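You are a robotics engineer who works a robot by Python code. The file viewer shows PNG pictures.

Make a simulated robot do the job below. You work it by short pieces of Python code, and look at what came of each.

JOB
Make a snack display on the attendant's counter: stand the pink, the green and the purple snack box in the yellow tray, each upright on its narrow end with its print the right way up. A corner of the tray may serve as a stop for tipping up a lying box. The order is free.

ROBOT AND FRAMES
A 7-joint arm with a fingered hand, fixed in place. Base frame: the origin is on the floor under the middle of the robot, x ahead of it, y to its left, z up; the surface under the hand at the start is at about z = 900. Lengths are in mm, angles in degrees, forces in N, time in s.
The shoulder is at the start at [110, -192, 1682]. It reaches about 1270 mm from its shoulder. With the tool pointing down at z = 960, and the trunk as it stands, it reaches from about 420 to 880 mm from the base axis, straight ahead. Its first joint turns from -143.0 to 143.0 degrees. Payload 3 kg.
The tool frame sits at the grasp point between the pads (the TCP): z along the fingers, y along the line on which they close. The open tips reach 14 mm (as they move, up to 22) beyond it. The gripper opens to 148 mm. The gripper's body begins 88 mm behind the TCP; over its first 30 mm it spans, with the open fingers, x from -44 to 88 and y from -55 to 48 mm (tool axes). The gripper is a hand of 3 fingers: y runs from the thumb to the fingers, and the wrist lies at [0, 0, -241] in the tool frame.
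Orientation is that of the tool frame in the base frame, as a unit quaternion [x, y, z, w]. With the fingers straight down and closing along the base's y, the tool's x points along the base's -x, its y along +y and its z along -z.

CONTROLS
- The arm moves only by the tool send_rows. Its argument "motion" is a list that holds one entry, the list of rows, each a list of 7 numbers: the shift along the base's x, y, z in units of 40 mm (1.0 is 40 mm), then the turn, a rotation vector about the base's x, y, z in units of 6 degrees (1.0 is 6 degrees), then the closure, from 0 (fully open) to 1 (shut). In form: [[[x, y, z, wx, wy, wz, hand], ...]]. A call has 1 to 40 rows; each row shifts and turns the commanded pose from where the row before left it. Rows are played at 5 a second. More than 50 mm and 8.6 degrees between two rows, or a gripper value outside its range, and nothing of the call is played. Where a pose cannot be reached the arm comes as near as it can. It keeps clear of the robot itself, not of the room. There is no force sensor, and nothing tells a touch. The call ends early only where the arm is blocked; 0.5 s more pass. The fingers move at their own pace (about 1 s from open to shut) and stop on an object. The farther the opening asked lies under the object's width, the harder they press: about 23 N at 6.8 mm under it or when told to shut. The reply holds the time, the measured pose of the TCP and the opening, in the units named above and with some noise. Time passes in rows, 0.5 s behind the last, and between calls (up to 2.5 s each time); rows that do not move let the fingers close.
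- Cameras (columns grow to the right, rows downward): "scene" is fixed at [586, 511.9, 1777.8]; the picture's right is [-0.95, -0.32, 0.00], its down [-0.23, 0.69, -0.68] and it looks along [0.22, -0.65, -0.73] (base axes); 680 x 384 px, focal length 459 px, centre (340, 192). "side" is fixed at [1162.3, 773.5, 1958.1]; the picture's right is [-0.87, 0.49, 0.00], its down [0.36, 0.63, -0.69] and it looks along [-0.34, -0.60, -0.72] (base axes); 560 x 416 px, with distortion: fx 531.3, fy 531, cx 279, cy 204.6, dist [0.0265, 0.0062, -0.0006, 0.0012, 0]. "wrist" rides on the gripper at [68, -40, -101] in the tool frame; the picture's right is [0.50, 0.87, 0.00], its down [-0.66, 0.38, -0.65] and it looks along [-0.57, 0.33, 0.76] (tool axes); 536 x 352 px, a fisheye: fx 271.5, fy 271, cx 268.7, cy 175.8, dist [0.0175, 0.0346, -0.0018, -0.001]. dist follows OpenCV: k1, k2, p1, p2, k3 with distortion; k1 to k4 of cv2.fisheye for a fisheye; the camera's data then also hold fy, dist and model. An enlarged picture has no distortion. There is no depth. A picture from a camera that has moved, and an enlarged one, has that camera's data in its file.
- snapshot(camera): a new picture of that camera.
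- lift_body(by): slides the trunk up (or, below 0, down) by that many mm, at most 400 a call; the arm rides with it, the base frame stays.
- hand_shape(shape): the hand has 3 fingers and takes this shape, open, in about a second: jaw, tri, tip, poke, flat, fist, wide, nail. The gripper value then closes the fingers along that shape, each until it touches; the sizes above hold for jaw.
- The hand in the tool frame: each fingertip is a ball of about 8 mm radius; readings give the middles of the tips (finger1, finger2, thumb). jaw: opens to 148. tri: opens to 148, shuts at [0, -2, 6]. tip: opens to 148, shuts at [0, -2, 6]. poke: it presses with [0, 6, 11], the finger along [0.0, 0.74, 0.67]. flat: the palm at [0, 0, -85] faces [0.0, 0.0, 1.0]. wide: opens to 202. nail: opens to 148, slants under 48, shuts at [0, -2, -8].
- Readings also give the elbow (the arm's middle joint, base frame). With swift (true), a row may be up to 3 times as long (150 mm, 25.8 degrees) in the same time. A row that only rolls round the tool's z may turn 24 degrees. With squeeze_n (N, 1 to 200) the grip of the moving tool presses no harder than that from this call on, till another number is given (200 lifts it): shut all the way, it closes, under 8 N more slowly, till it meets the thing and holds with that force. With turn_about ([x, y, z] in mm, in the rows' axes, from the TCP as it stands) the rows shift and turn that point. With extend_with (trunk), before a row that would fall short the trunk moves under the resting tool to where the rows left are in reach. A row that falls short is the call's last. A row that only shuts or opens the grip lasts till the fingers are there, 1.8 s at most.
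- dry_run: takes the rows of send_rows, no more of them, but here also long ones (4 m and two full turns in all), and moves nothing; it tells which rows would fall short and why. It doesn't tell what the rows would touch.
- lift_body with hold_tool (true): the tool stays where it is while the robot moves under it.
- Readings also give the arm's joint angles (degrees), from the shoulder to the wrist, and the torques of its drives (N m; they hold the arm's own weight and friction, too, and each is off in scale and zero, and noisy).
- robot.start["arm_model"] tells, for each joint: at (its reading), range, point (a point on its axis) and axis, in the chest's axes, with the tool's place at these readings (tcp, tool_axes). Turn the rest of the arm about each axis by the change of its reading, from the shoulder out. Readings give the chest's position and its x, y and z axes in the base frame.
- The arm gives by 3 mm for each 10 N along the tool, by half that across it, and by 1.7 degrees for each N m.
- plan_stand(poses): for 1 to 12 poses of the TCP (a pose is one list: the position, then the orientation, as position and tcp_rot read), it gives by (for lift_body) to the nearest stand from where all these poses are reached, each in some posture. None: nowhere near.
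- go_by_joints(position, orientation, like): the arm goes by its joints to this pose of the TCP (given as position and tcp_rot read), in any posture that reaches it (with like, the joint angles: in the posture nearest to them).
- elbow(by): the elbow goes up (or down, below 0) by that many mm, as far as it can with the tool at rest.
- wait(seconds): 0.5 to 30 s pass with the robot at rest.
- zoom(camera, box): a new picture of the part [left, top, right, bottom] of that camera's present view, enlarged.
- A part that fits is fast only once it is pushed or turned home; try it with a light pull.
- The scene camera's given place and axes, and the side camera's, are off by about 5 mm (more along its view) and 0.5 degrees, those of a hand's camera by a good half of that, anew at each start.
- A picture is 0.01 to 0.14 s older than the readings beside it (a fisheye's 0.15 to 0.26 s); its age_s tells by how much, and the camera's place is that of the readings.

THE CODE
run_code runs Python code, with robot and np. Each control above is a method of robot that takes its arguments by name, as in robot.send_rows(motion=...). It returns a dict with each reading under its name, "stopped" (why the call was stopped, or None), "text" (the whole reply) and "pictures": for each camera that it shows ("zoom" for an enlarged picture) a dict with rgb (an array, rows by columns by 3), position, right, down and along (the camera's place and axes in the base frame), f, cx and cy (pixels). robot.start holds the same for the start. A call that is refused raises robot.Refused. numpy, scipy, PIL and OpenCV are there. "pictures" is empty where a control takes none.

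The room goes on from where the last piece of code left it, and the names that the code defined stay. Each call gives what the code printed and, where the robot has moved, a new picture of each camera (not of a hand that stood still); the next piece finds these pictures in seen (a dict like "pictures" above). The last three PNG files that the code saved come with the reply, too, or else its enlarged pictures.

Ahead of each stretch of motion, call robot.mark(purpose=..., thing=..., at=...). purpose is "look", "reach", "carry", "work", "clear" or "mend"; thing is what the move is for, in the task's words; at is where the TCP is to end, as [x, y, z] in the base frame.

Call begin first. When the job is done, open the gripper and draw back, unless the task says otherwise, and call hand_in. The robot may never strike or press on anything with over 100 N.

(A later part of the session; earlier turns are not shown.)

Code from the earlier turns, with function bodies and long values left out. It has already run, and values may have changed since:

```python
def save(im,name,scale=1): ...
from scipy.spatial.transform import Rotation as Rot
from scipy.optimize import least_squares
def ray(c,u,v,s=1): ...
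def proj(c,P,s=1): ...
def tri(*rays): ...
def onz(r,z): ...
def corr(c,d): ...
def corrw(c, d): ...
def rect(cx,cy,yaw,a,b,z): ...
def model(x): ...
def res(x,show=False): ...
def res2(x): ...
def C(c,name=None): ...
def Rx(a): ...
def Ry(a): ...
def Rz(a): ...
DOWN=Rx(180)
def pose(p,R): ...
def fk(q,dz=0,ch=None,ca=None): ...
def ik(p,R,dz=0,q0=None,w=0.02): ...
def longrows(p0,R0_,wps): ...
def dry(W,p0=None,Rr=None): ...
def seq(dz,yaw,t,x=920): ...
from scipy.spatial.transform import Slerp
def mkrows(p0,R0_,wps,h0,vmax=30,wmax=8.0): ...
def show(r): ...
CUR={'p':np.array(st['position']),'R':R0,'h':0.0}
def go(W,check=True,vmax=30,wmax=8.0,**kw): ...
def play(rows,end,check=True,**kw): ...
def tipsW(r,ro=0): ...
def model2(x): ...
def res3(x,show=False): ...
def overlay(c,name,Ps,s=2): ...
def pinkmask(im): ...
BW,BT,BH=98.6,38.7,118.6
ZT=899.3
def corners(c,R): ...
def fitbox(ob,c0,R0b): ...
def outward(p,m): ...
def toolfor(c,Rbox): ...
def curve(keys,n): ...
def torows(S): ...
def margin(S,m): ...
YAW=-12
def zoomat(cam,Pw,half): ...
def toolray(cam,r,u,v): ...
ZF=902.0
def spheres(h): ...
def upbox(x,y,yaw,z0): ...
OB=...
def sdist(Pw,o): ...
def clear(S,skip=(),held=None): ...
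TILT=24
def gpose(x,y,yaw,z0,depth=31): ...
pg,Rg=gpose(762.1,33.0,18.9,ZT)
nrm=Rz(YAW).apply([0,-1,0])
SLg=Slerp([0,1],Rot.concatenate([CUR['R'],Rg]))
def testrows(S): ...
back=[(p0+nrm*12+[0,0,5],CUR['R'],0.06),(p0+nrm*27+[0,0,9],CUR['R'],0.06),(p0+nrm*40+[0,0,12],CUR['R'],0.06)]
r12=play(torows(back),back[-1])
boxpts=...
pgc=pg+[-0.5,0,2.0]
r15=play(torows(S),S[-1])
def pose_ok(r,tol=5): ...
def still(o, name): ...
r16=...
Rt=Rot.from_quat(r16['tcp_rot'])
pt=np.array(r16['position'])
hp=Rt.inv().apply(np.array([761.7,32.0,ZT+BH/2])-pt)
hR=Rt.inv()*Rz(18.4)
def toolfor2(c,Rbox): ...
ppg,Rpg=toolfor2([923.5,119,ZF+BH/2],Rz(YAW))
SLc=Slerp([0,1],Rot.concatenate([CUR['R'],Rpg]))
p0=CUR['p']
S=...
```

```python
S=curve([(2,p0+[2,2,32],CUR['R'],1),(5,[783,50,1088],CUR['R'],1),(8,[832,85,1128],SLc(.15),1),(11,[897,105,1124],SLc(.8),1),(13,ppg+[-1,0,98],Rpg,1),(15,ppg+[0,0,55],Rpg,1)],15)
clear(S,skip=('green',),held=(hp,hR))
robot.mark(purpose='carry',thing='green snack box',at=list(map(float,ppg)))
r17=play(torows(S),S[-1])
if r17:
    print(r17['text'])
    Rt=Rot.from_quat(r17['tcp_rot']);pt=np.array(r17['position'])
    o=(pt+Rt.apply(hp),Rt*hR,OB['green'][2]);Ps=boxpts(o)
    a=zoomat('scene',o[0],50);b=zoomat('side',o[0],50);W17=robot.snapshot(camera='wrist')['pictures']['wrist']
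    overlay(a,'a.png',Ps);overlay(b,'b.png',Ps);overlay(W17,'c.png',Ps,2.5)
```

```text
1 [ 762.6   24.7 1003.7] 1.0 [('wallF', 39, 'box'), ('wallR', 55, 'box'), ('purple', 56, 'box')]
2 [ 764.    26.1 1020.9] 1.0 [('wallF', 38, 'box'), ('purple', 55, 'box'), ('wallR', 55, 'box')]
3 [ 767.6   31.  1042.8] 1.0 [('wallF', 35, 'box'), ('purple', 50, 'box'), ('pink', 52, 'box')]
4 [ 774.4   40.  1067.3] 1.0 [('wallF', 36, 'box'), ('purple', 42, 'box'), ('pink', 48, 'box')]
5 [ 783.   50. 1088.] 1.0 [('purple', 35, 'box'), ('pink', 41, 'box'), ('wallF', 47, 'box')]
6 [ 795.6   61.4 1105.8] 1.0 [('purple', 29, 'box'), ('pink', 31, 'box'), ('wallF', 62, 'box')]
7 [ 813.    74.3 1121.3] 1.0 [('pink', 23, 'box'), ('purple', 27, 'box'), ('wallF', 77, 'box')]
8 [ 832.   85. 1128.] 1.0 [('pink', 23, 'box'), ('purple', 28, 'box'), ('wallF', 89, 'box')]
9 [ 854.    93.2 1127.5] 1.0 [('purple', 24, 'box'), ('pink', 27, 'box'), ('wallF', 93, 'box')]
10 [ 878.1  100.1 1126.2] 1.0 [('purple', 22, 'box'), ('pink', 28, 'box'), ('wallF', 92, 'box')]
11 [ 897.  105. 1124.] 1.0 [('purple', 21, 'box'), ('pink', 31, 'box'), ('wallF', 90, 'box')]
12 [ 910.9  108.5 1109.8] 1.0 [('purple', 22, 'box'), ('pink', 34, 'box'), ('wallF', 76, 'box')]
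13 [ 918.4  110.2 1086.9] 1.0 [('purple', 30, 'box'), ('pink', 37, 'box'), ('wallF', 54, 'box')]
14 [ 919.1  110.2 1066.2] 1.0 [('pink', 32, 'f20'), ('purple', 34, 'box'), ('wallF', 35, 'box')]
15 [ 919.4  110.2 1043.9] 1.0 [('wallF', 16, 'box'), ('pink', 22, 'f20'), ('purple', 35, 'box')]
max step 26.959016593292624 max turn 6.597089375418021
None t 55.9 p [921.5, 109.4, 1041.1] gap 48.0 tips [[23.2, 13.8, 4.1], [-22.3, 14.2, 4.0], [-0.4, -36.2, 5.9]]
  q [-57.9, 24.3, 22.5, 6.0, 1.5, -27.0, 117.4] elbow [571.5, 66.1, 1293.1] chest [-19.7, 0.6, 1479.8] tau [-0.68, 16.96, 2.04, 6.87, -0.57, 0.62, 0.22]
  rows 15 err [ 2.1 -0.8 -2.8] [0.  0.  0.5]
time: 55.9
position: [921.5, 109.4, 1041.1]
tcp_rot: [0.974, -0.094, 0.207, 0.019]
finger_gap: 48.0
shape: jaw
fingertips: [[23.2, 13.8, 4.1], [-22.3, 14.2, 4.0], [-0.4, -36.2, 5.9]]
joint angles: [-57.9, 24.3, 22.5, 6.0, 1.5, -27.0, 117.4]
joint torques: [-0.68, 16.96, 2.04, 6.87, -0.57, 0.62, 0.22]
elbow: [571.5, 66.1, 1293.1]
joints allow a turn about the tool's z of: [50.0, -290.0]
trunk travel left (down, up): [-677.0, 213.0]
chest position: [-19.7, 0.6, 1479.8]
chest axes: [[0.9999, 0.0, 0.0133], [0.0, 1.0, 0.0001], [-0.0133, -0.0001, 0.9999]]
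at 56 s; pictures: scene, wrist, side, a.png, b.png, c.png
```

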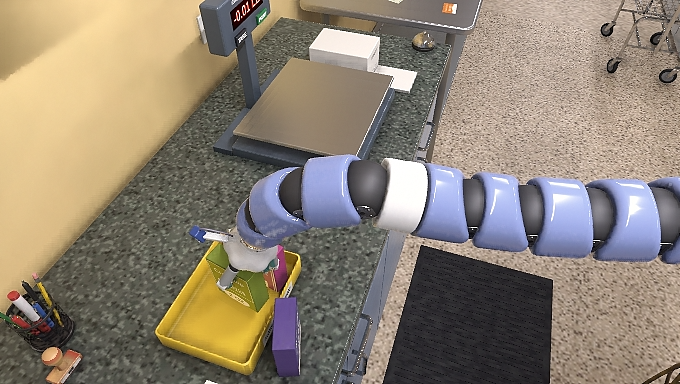

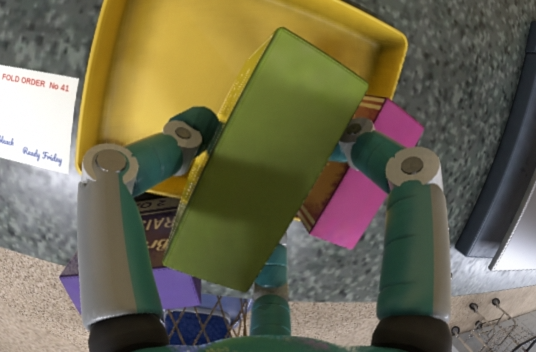

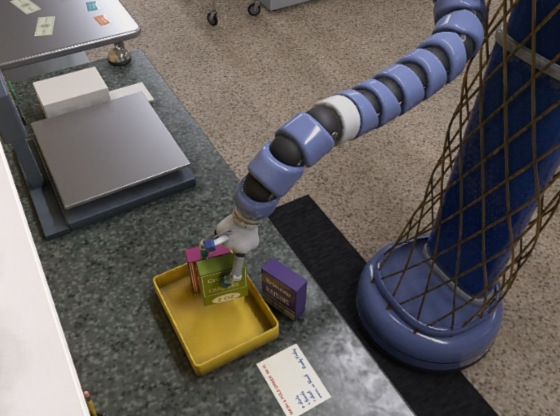

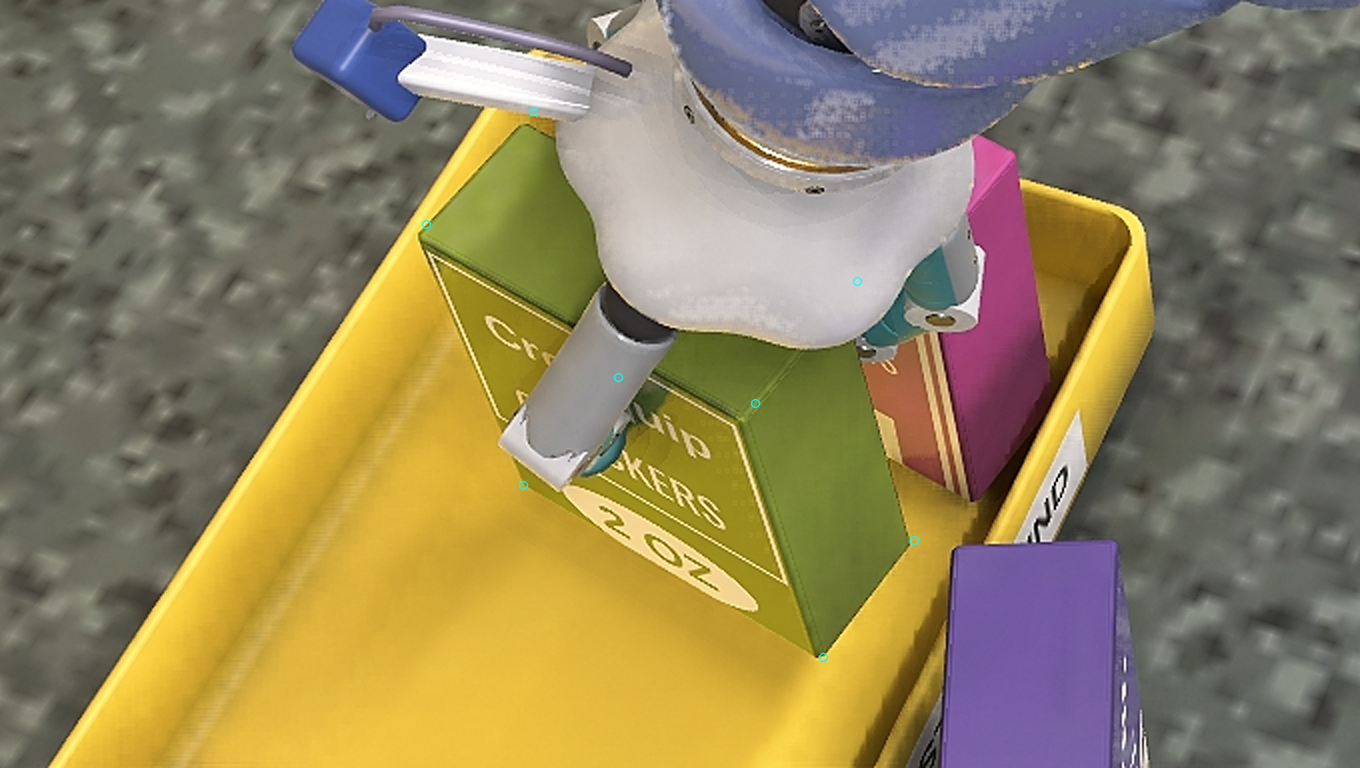

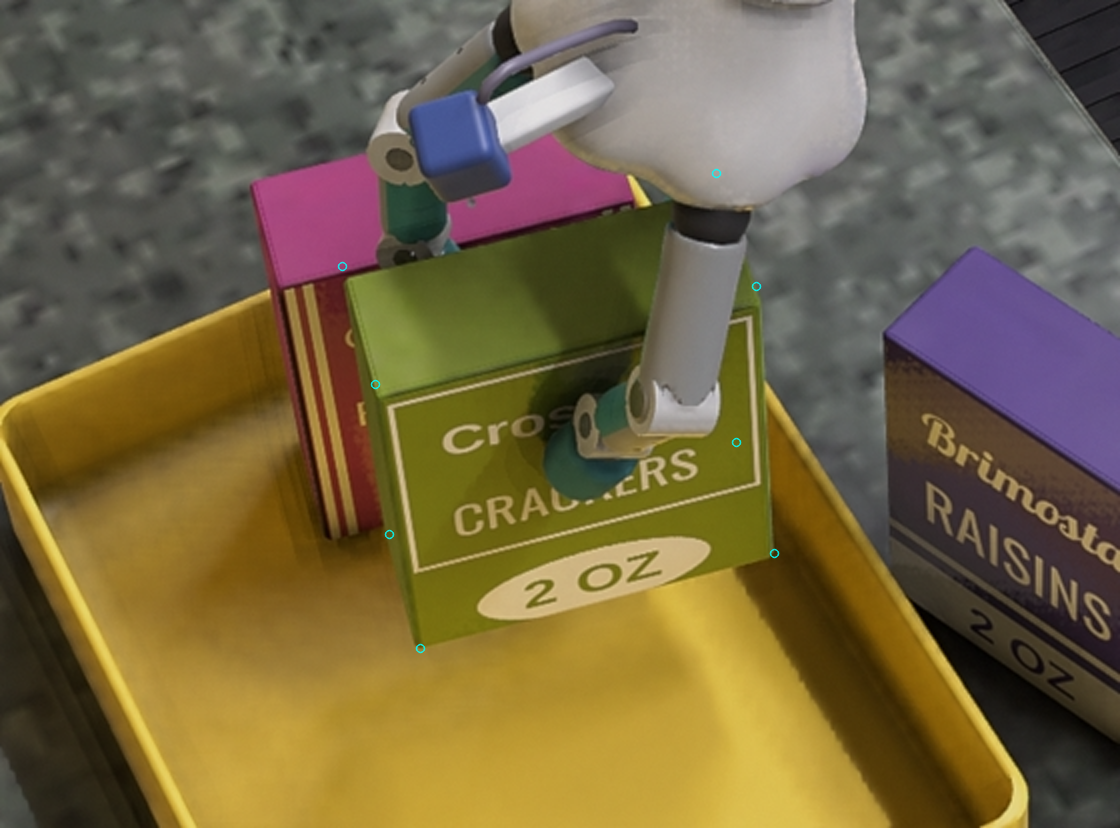

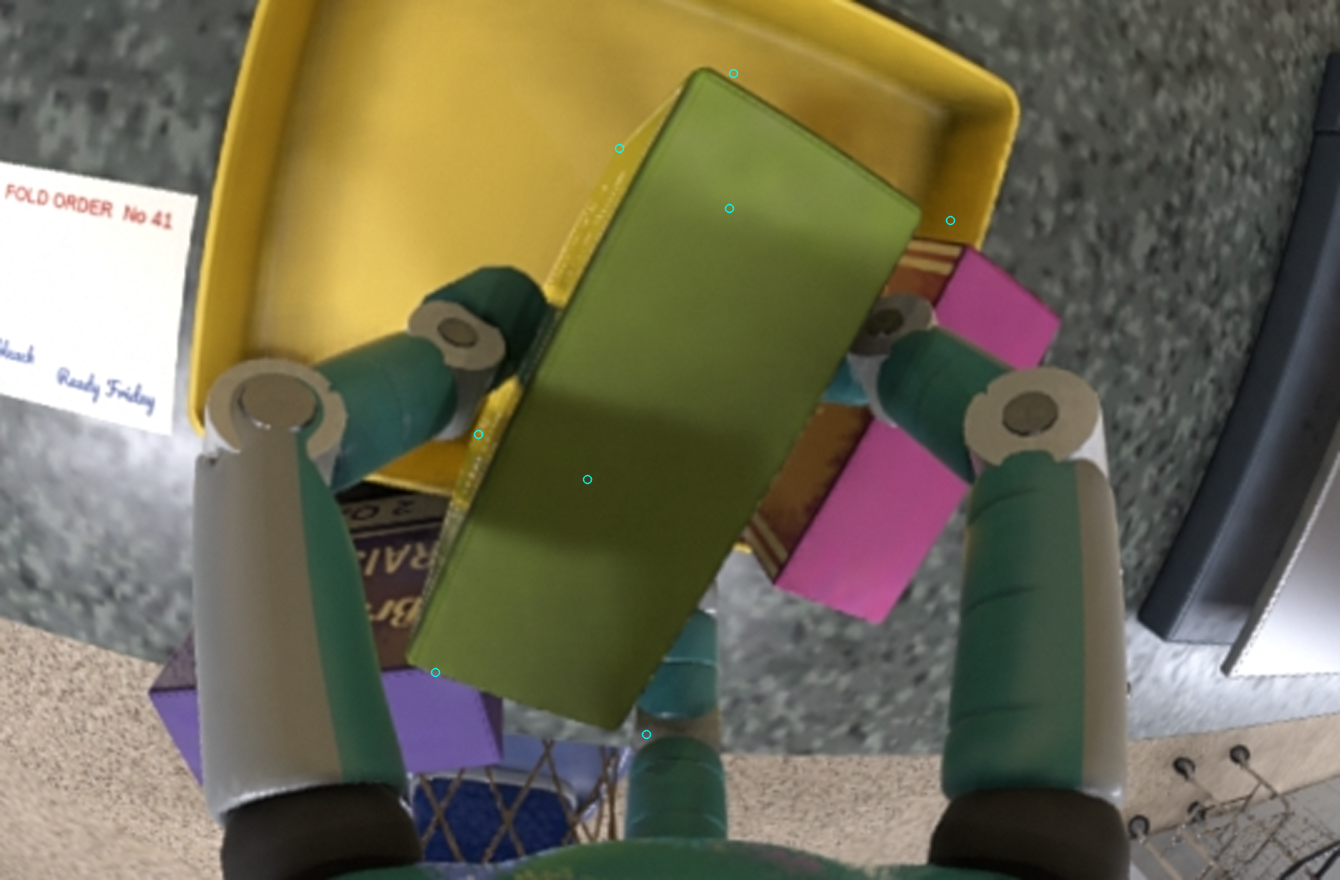

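```python
def fitup(ob,c0,R0b):
    # corners named by signs (width, thickness, height)
    half=np.array([BW,BT,BH])/2
    def f(x):
        R=Rot.from_rotvec(np.radians(x[3:]))*R0b
        return np.concatenate([(proj(C(cam),x[:3]+R.apply(half*k),s)[0]-[u,v]) for cam,s,k,u,v in ob])
    s=least_squares(f,np.r_[c0,0,0,0],loss='soft_l1',f_scale=3)
    print('res',s.fun.round(0))
    R=Rot.from_rotvec(np.radians(s.x[3:]))*R0b
    print('centre',s.x[:3],'turn',s.x[3:],'up',R.apply([0,0,1]).round(3).tolist(),'yaw',round(np.degrees(np.arctan2(*R.apply([1,0,0])[[1,0]])),1))
    return s.x[:3],R
ob=[(a,2,(1,-1,1),525,122),(a,2,(1,1,1),417,235),(a,2,(-1,1,1),746,421),(a,2,(-1,1,-1),820,659),(a,2,(-1,-1,-1),910,541),
    (b,2,(1,-1,1),345,279),(b,2,(1,1,1),378,399),(b,2,(-1,1,1),761,303),(b,2,(1,1,-1),418,647),(b,2,(-1,1,-1),773,558),
    (W17,2.5,(1,1,1),700,62),(W17,2.5,(1,-1,1),925,210),(W17,2.5,(-1,1,1),405,661),(W17,2.5,(-1,-1,1),616,734)]
cg,Rgb=fitup(ob,o[0],o[1])
hp=Rt.inv().apply(cg-pt);hR=Rt.inv()*Rgb
off=pt-CUR['p'];Roff=Rt*CUR['R'].inv()
ppg,Rpg=toolfor2([923.5,119,ZF-0.5+BH/2],Rz(YAW))
pc=ppg-off*0.9;Rc=Roff.inv()*Rpg;print(ppg,pc)
S=curve([(2,pc+[0,0,22],Rc,1),(4,pc+[0,0,5],Rc,1),(5.5,pc,Rc,1)],6)
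clear(S,skip=('green',),held=(hp,hR))
if abs(np.degrees((Rc*CUR['R'].inv()).magnitude()))<6:
    r18=play(torows(S),S[-1])
    Rt=Rot.from_quat(r18['tcp_rot']);pt=np.array(r18['position'])
    o=(pt+Rt.apply(hp),Rt*hR,OB['green'][2]);Ps=boxpts(o);print(o[0],o[0][2]-BH/2)
    a=zoomat('scene',o[0],45);b=zoomat('side',o[0],45)
    overlay(a,'a.png',Ps);overlay(b,'b.png',Ps)
```

```text
res [-2.  0. -1.  4. -2.  2.  1.  1.  2.  0.  4. -3.  4. -2.  4.  0.  1.  2.  0. -1.  1. -2.  5. -0.  0. -1.  3. -2.]
centre [ 925.8  120.8 1013.5] turn [-2.2 -0.1 -0.4] up [-0.001, 0.038, 0.999] yaw -11.8
[919.2 106.6 987.9] [917.3 107.3 990.5]
1 [ 918.   108.4 1027.5] 1.0 [('wallF', 12, 'box'), ('pink', 17, 'f22'), ('purple', 34, 'box')]
2 [ 917.3  107.3 1014.4] 1.0 [('wallF', 11, 'box'), ('pink', 16, 'f22'), ('purple', 33, 'box')]
3 [ 917.3  107.3 1004.7] 1.0 [('wallF', 11, 'box'), ('pink', 15, 'f12'), ('purple', 33, 'box')]
4 [917.3 107.3 997.3] 1.0 [('wallF', 11, 'box'), ('pink', 12, 'f12'), ('purple', 33, 'box')]
5 [917.3 107.3 992.9] 1.0 [('pink', 11, 'f12'), ('wallF', 11, 'box'), ('purple', 33, 'box')]
6 [917.3 107.3 990.5] 1.0 [('pink', 10, 'f12'), ('wallF', 11, 'box'), ('purple', 33, 'box')]
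max step 16.60114650054264 max turn 1.0009271286282102
None t 57.6 p [920.7, 108.0, 989.1] gap 47.7 tips [[19.7, 15.8, 3.0], [-20.3, 16.1, 3.6], [0.0, -33.3, 6.3]]
  q [-57.7, 23.4, 22.6, 5.0, 5.0, -24.8, 118.6] elbow [566.7, 59.2, 1263.8] chest [-19.9, 0.5, 1479.8] tau [-1.49, 14.66, 2.03, 3.12, -0.2, -0.46, 0.24]
  rows 6 err [ 3.4  0.7 -1.4] [-0.1 -0.3  0.2]
[925.2 120.3 962. ] 902.6614317722159
at 58 s; pictures: scene, wrist, side, a.png, b.png
```

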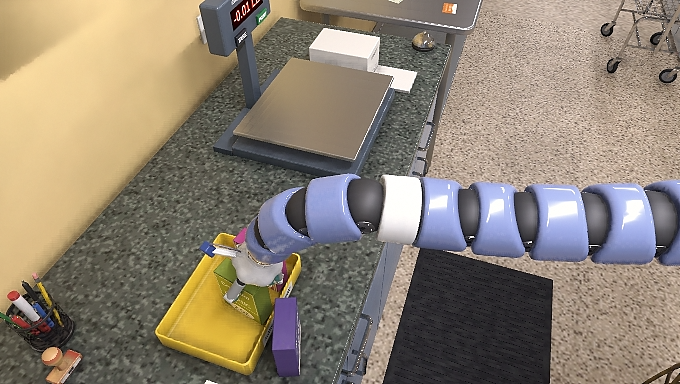

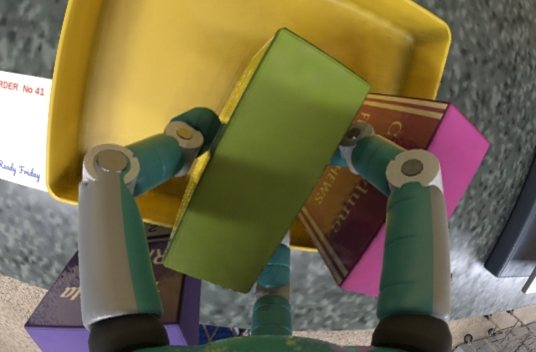

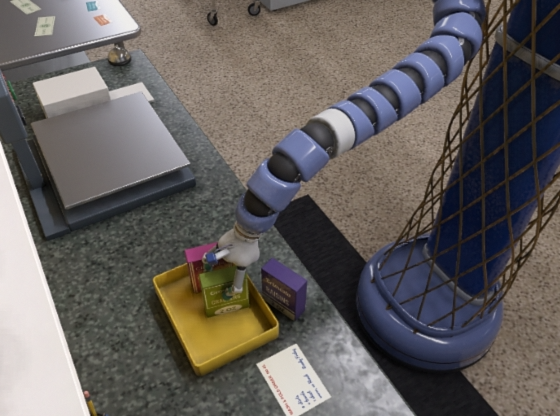

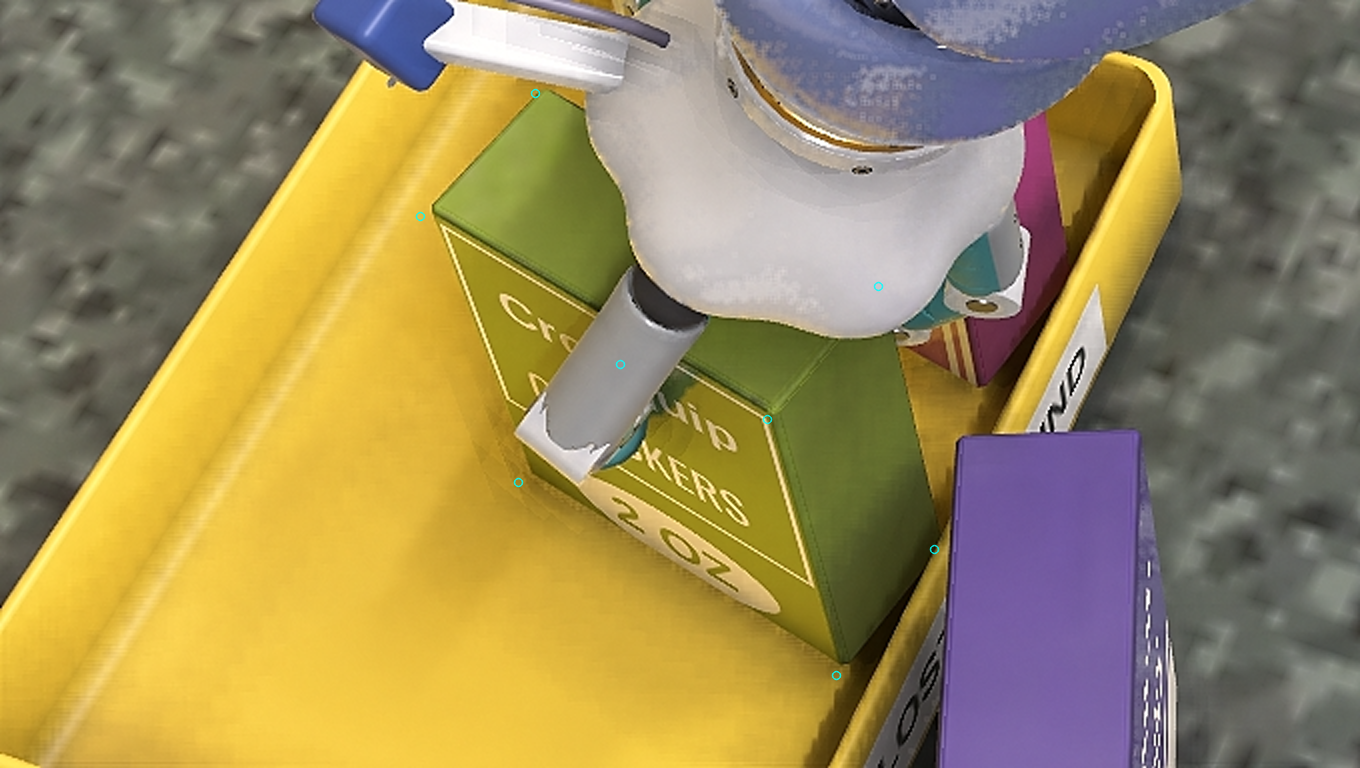

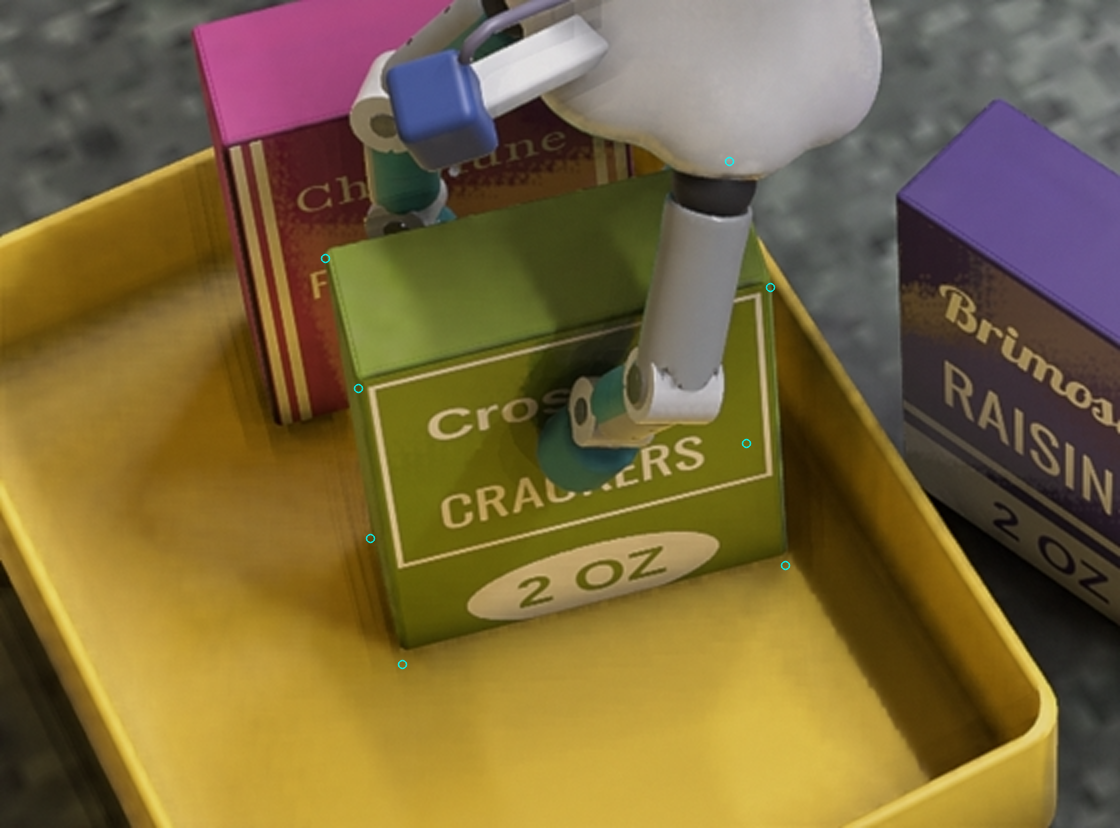

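```python
ob=[(a,2,(1,-1,1),543,86),(a,2,(1,1,1),431,209),(a,2,(-1,1,1),777,412),(a,2,(-1,1,-1),846,665),(a,2,(1,1,-1),528,473),
    (b,2,(1,-1,1),327,249),(b,2,(1,1,1),360,380),(b,2,(-1,1,1),771,280),(b,2,(1,1,-1),403,650),(b,2,(-1,1,-1),786,554)]
cg,Rgb=fitup(ob,o[0],o[1]);print('bottom',cg[2]-BH/2)
OB['green']=upbox(cg[0],cg[1],-12,ZF)
pgP,RgP=gpose(805.4,177.5,111.35,ZT,depth=29);print(pgP)
SAVE=dict(CUR);p0=CUR['p'];HO=0.49
CUR.update(h=HO)
SLp=Slerp([0,1],Rot.concatenate([CUR['R'],RgP]))
def Rmid(t):
    R_=Rz(YAW+(111.35-YAW)*t)*Ry(-TILT)*DOWN;return R_
S=curve([(2,p0+[0,0,36],CUR['R'],HO),(4,p0+[-5,2,76],Rmid(0.02),HO),(8,[872,135,1078],Rmid(.28),0.43),(14,[826,170,1074],Rmid(.67),0.37),(19,pgP+[0,0,68],RgP,0.34)],19)
clear(S);rows=torows(S);print(testrows(S))
for dz in(0,40,70,100):
    for m in(0,30,40,50,60):
        S2=[(outward(pgP,m)+[0,0,z+dz],RgP,1) for z in(60-dz/2,30-dz/3,0)]
        pq=np.array([919,187,990.]);Rq=Rz(YAW)*Ry(-TILT)*DOWN
        S3=[(pgP+[0,0,70+dz],RgP,1),(np.array([850,200,1070+dz]),Rmid(.5),1),(pq+[0,0,70+dz],Rq,1),(outward(pq,m)+[0,0,dz],Rq,1)]
        print(dz,m,testrows(S+S2)[:12],testrows(S+S3)[:12],end=' | ')
    print()
CUR.update(SAVE)
```

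```text
res [ 1.  1. -1.  1. -1.  1.  1.  1.  1. -1. -1. -1. -0. -1.  0. -2. -0.  2. -1. -0.]
centre [923.8 117.9 962.4] turn [-0.5  0.1 -0.1] up [-0.003, 0.011, 1.0] yaw -12.4
bottom 903.1188809488426
[814.2 178.3 988.9]
1 [ 917.3  107.3 1008. ] 0.49 [('green', 5, 'f20'), ('pink', 9, 'f12'), ('wallF', 24, 'f20')]
2 [ 917.3  107.3 1026.5] 0.49 [('green', 5, 'f20'), ('pink', 13, 'f10'), ('purple', 36, 'f24')]
3 [ 915.7  107.9 1049.8] 0.49 [('green', 5, 'f20'), ('pink', 14, 'f20'), ('purple', 41, 'f22')]
4 [ 912.3  109.3 1066.5] 0.49 [('green', 10, 'f20'), ('pink', 18, 'f20'), ('purple', 49, 'f22')]
5 [ 905.5  113.1 1071.4] 0.48 [('green', 21, 'f20'), ('pink', 26, 'f20'), ('purple', 53, 'f20')]
6 [ 894.7  119.9 1075. ] 0.47 [('green', 26, 'f20'), ('pink', 30, 'f20'), ('purple', 52, 'f20')]
7 [ 882.5  127.8 1077.2] 0.45 [('green', 29, 'f20'), ('pink', 36, 'f20'), ('purple', 48, 'f20')]
8 [ 872.  135. 1078.] 0.43 [('green', 32, 'f20'), ('pink', 43, 'f20'), ('purple', 45, 'f20')]
9 [ 863.   141.5 1077.9] 0.42 [('green', 35, 'f20'), ('purple', 42, 'f20'), ('pink', 47, 'f20')]
10 [ 853.8  148.4 1077.5] 0.41 [('green', 36, 'f20'), ('purple', 38, 'f20'), ('pink', 50, 'f20')]
11 [ 845.1  155.2 1076.9] 0.4 [('purple', 34, 'f20'), ('green', 37, 'f20'), ('pink', 54, 'f20')]
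12 [ 837.2  161.4 1076. ] 0.39 [('purple', 31, 'f20'), ('green', 37, 'f20'), ('pink', 58, 'f20')]
13 [ 830.6  166.5 1075.1] 0.38 [('purple', 27, 'f20'), ('green', 37, 'f20'), ('pink', 61, 'f20')]
14 [ 826.  170. 1074.] 0.37 [('purple', 25, 'f20'), ('green', 35, 'f20'), ('pink', 63, 'f20')]
15 [ 822.5  172.5 1072.2] 0.36 [('purple', 22, 'f20'), ('green', 32, 'f20'), ('pink', 63, 'f22')]
16 [ 819.3  174.7 1069.4] 0.36 [('purple', 18, 'f20'), ('green', 28, 'f20'), ('pink', 63, 'f22')]
17 [ 816.7  176.6 1065.7] 0.35 [('purple', 14, 'f20'), ('green', 24, 'f20'), ('pink', 62, 'f22')]
18 [ 814.9  177.8 1061.5] 0.34 [('purple', 12, 'f20'), ('green', 19, 'f20'), ('pink', 63, 'f22')]
19 [ 814.2  178.3 1056.9] 0.34 [('purple', 12, 'f20'), ('green', 14, 'f20'), ('pink', 65, 'f22')]
max step 23.421795141152163 max turn 8.14110000000002
ok
0 0 ok ok | 0 30 ok row 23 (row  | 0 40 ok row 23 (row  | 0 50 row 20, 21,  row 23 (row  | 0 60 row 20, 21,  row 23 (row  | 
40 0 ok ok | 40 30 ok ok | 40 40 ok row 23 (row  | 40 50 row 21, 22 ( row 23 (row  | 40 60 row 20, 21,  row 23 (row  | 
70 0 ok ok | 70 30 ok ok | 70 40 ok row 23 (row  | 70 50 ok row 23 (row  | 70 60 row 20, 21,  row 23 (row  | 
100 0 ok ok | 100 30 ok ok | 100 40 ok ok | 100 50 ok row 23 (row  | 100 60 row 20, 21,  row 23 (row  |
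at 58 s; pictures: scene, wrist, side
```

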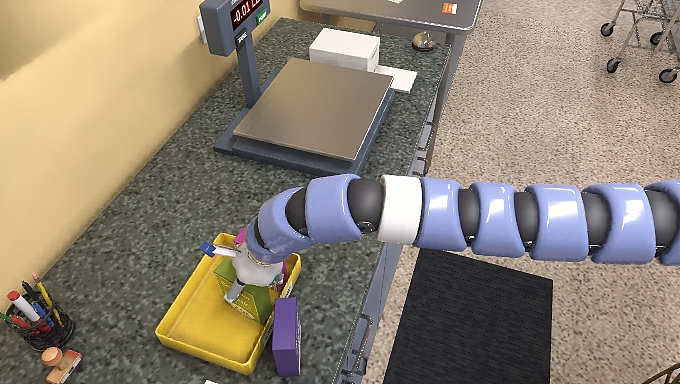

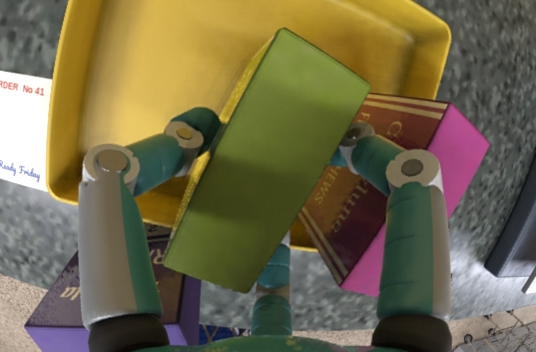

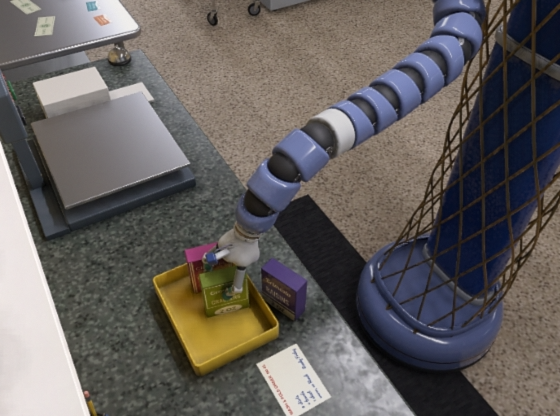

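```python
def gpose2(x,y,yaw,z0,tilt,depth,du,dv=0):
    return np.array([x,y,z0+BH-depth])+Rz(yaw).apply([-6*np.sin(np.radians(tilt))+du,-8.5+dv,0]),Rz(yaw)*Ry(-tilt)*DOWN
def mind(p,R,h,names):
    sp,nm=spheres(h);Pw=R.apply(sp[:,:3])+p;out=[]
    for k in names:
        d=sdist(Pw,OB[k])-sp[:,3];out.append((k,int(round(d.min())),nm[d.argmin()]))
    return out
for tilt in(24,30):
  for du in(0,8):
    for h in(0.36,0.43):
        p,R=gpose2(805.4,177.5,111.35,ZT,tilt,29,du)
        allm=[mind(p+[0,0,z],R,h,['green','purple','wallF']) for z in range(0,71,10)]
        print(tilt,du,h,[min((m[i] for m in allm),key=lambda t:t[1]) for i in range(3)])
SAVE=dict(CUR);CUR.update(h=HO)
for tilt in(28,30):
  pgP,RgP=gpose2(805.4,177.5,111.35,ZT,tilt,29,6)
  pq,Rq=gpose2(923.5,199.5,YAW,ZF,tilt,29,6)
  def Rmid(t): return Rz(YAW+(111.35-YAW)*t)*Ry(-(TILT+(tilt-TILT)*t))*DOWN
  S=curve([(2,p0+[0,0,36],CUR['R'],HO),(4,p0+[-5,2,76],Rmid(0.02),HO),(8,[872,137,1080],Rmid(.28),0.47),(14,[826,175,1076],Rmid(.67),0.43),(19,pgP+[0,0,72],RgP,0.42)],19)
  for dz in(0,60,100):
    print(tilt,dz,end=': ')
    for m in(0,30,40,50,60):
        S2=[(outward(pgP,m)+[0,0,z+dz],RgP,1) for z in(60-dz/2,30-dz/3,0)]
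        S3=[(pgP+[0,0,70+dz],RgP,1),(np.array([850,200,1070+dz]),Rmid(.5),1),(pq+[0,0,70+dz],Rq,1),(outward(pq,m)+[0,0,dz],Rq,1)]
        print(m,testrows(S+S2)[:8],testrows(S+S3)[:8],end=' | ')
    print()
CUR.update(SAVE)
```

```text
24 0 0.36 [('green', -10, 'f24'), ('purple', 7, 'f20'), ('wallF', 7, 'f20')]
24 0 0.43 [('green', -9, 'f24'), ('purple', 4, 'f20'), ('wallF', 9, 'f20')]
24 8 0.36 [('green', -6, 'f24'), ('purple', 7, 'f22'), ('wallF', 7, 'f20')]
24 8 0.43 [('green', -5, 'f24'), ('purple', 4, 'f20'), ('wallF', 9, 'f20')]
30 0 0.36 [('green', -11, 'f24'), ('purple', 7, 'f20'), ('wallF', 2, 'f20')]
30 0 0.43 [('green', -11, 'f24'), ('purple', 4, 'f10'), ('wallF', 5, 'f20')]
30 8 0.36 [('green', -7, 'f24'), ('purple', 7, 'f22'), ('wallF', 3, 'f20')]
30 8 0.43 [('green', -6, 'f24'), ('purple', 4, 'f10'), ('wallF', 6, 'f20')]
28 0: 0 ok ok | 30 ok ok | 40 row 22 ( row 23 ( | 50 row 20,  row 23 ( | 60 row 20,  row 23 ( | 
28 60: 0 ok ok | 30 ok ok | 40 ok ok | 50 row 21,  row 23 ( | 60 row 20,  row 23 ( | 
28 100: 0 ok ok | 30 ok ok | 40 ok ok | 50 ok row 23 ( | 60 row 20,  row 23 ( | 
30 0: 0 ok ok | 30 ok ok | 40 row 22 ( row 23 ( | 50 row 20,  row 23 ( | 60 row 20,  row 23 ( | 
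30 60: 0 ok ok | 30 ok ok | 40 ok ok | 50 row 21,  row 23 ( | 60 row 20,  row 23 ( | 
30 100: 0 ok ok | 30 ok ok | 40 ok ok | 50 ok ok | 60 row 20,  row 23 ( |
at 58 s; pictures: scene, wrist, side
```

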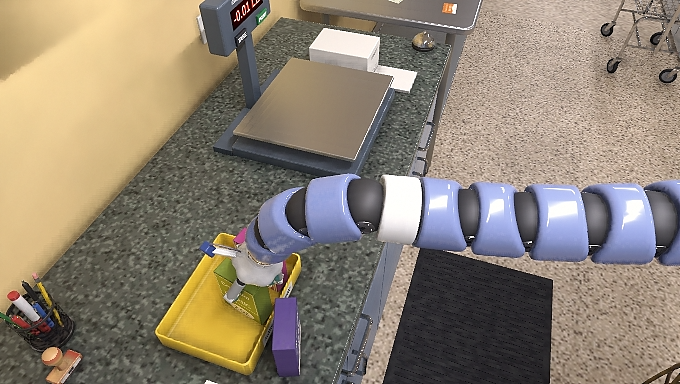

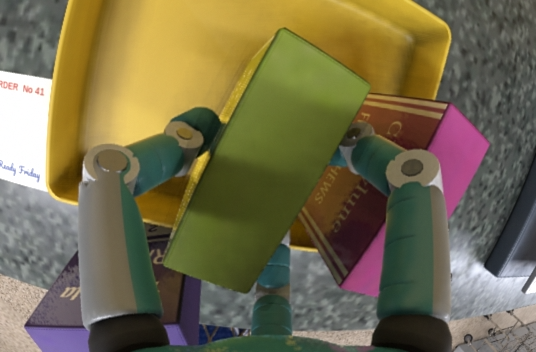

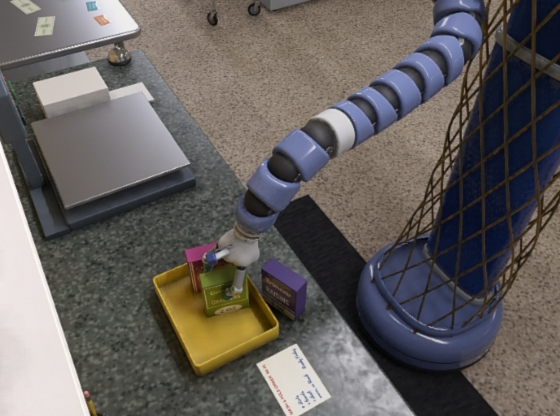

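```python
uY=Rz(YAW).apply([1,0,0])
for sh in(18,22,26):
    c=cg+uY*sh;OB['green']=upbox(c[0],c[1],-12.4,ZF)
    for tilt,du,h in((26,6,0.40),(28,6,0.40),(28,9,0.40)):
        p,R=gpose2(805.4,177.5,111.35,ZT,tilt,28,du)
        allm=[mind(p+[0,0,z],R,h,['green','purple','wallF']) for z in range(0,71,10)]
        print(sh,tilt,du,h,[min((m[i] for m in allm),key=lambda t:t[1]) for i in range(3)])
    print([ (m,testrows([(CUR['p']+[0,0,8],CUR['R'],1),(outward(CUR['p']+uY*sh,m)+[0,0,8],CUR['R'],1),(outward(CUR['p']+uY*sh,m),CUR['R'],1)])[:8]) for m in(0,20,30,35,40,50)])
```

```text
18 26 6 0.4 [('green', 11, 'f24'), ('purple', 5, 'f20'), ('wallF', 8, 'f20')]
18 28 6 0.4 [('green', 11, 'f24'), ('purple', 5, 'f20'), ('wallF', 6, 'f20')]
18 28 9 0.4 [('green', 12, 'f24'), ('purple', 5, 'f20'), ('wallF', 7, 'f20')]
[(0, 'ok'), (20, 'ok'), (30, 'ok'), (35, 'ok'), (40, 'ok'), (50, 'ok')]
22 26 6 0.4 [('green', 15, 'f24'), ('purple', 5, 'f20'), ('wallF', 8, 'f20')]
22 28 6 0.4 [('green', 15, 'f24'), ('purple', 5, 'f20'), ('wallF', 6, 'f20')]
22 28 9 0.4 [('green', 16, 'f24'), ('purple', 5, 'f20'), ('wallF', 7, 'f20')]
[(0, 'ok'), (20, 'ok'), (30, 'ok'), (35, 'ok'), (40, 'ok'), (50, 'ok')]
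26 26 6 0.4 [('green', 19, 'f24'), ('purple', 5, 'f20'), ('wallF', 8, 'f20')]
26 28 6 0.4 [('green', 19, 'f24'), ('purple', 5, 'f20'), ('wallF', 6, 'f20')]
26 28 9 0.4 [('green', 20, 'f24'), ('purple', 5, 'f20'), ('wallF', 7, 'f20')]
[(0, 'ok'), (20, 'ok'), (30, 'ok'), (35, 'ok'), (40, 'ok'), (50, 'row 3 (r')]
at 58 s; pictures: scene, wrist, side
```

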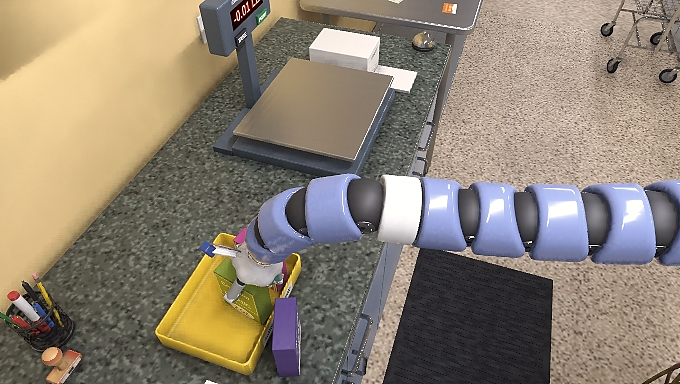

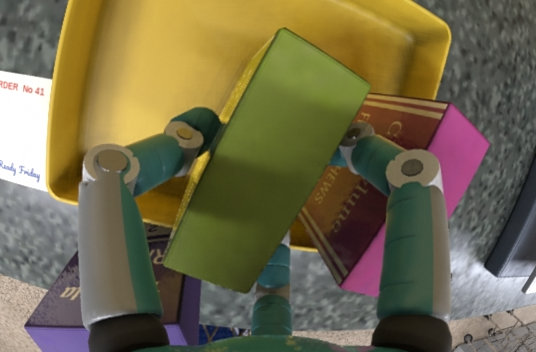

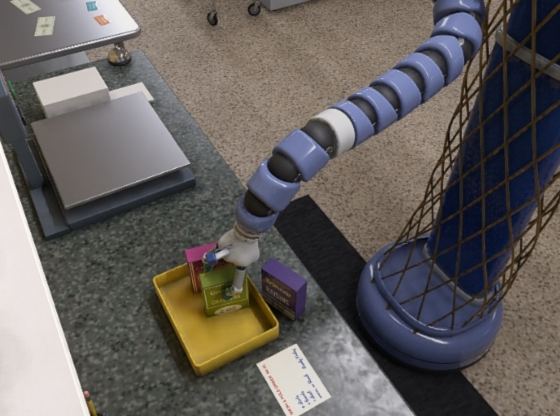

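```python
p0=CUR['p'];R_=CUR['R'];p1=p0+uY*21
S=[(p0+uY*2+[0,0,7],R_,1),(p0+uY*11+[0,0,9],R_,1),(p0+uY*20+[0,0,7],R_,1),(p1+[0,0,2.5],R_,1),(p1,R_,1)]
robot.mark(purpose='carry',thing='green snack box',at=list(map(float,p1)))
r19=play(torows(S),S[-1]);print(r19['text'])
c=cg+uY*21;OB['green']=upbox(c[0],c[1],-12.4,ZF+0.5);Ps=boxpts(OB['green'])
a=zoomat('scene',c,45);b=zoomat('side',c,45)
overlay(a,'a.png',Ps);overlay(b,'b.png',Ps)
```

```text
max step 9.219544457292876 max turn 0.0
None t 59.1 p [940.7, 103.0, 988.4] gap 47.7 tips [[19.7, 15.8, 3.0], [-19.2, 15.3, 3.5], [0.0, -33.3, 6.3]]
  q [-52.0, 25.3, 19.2, 3.0, 0.0, -23.1, 118.1] elbow [589.0, 57.1, 1279.6] chest [-19.8, 0.5, 1479.8] tau [-1.13, 15.36, 0.21, 2.81, -0.19, -0.4, 0.3]
  rows 5 err [ 2.9  0.  -2.1] [-0.1 -0.3  0.1]
time: 59.1
position: [940.7, 103.0, 988.4]
tcp_rot: [0.973, -0.103, 0.207, 0.002]
finger_gap: 47.7
shape: jaw
fingertips: [[19.7, 15.8, 3.0], [-19.2, 15.3, 3.5], [0.0, -33.3, 6.3]]
joint angles: [-52.0, 25.3, 19.2, 3.0, 0.0, -23.1, 118.1]
joint torques: [-1.13, 15.36, 0.21, 2.81, -0.19, -0.4, 0.3]
elbow: [589.0, 57.1, 1279.6]
joints allow a turn about the tool's z of: [50.0, -290.0]
trunk travel left (down, up): [-677.0, 213.0]
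chest position: [-19.8, 0.5, 1479.8]
chest axes: [[0.9999, -0.0001, 0.0134], [0.0001, 1.0, 0.0002], [-0.0134, -0.0002, 0.9999]]
at 59 s; pictures: scene, wrist, side, a.png, b.png
```

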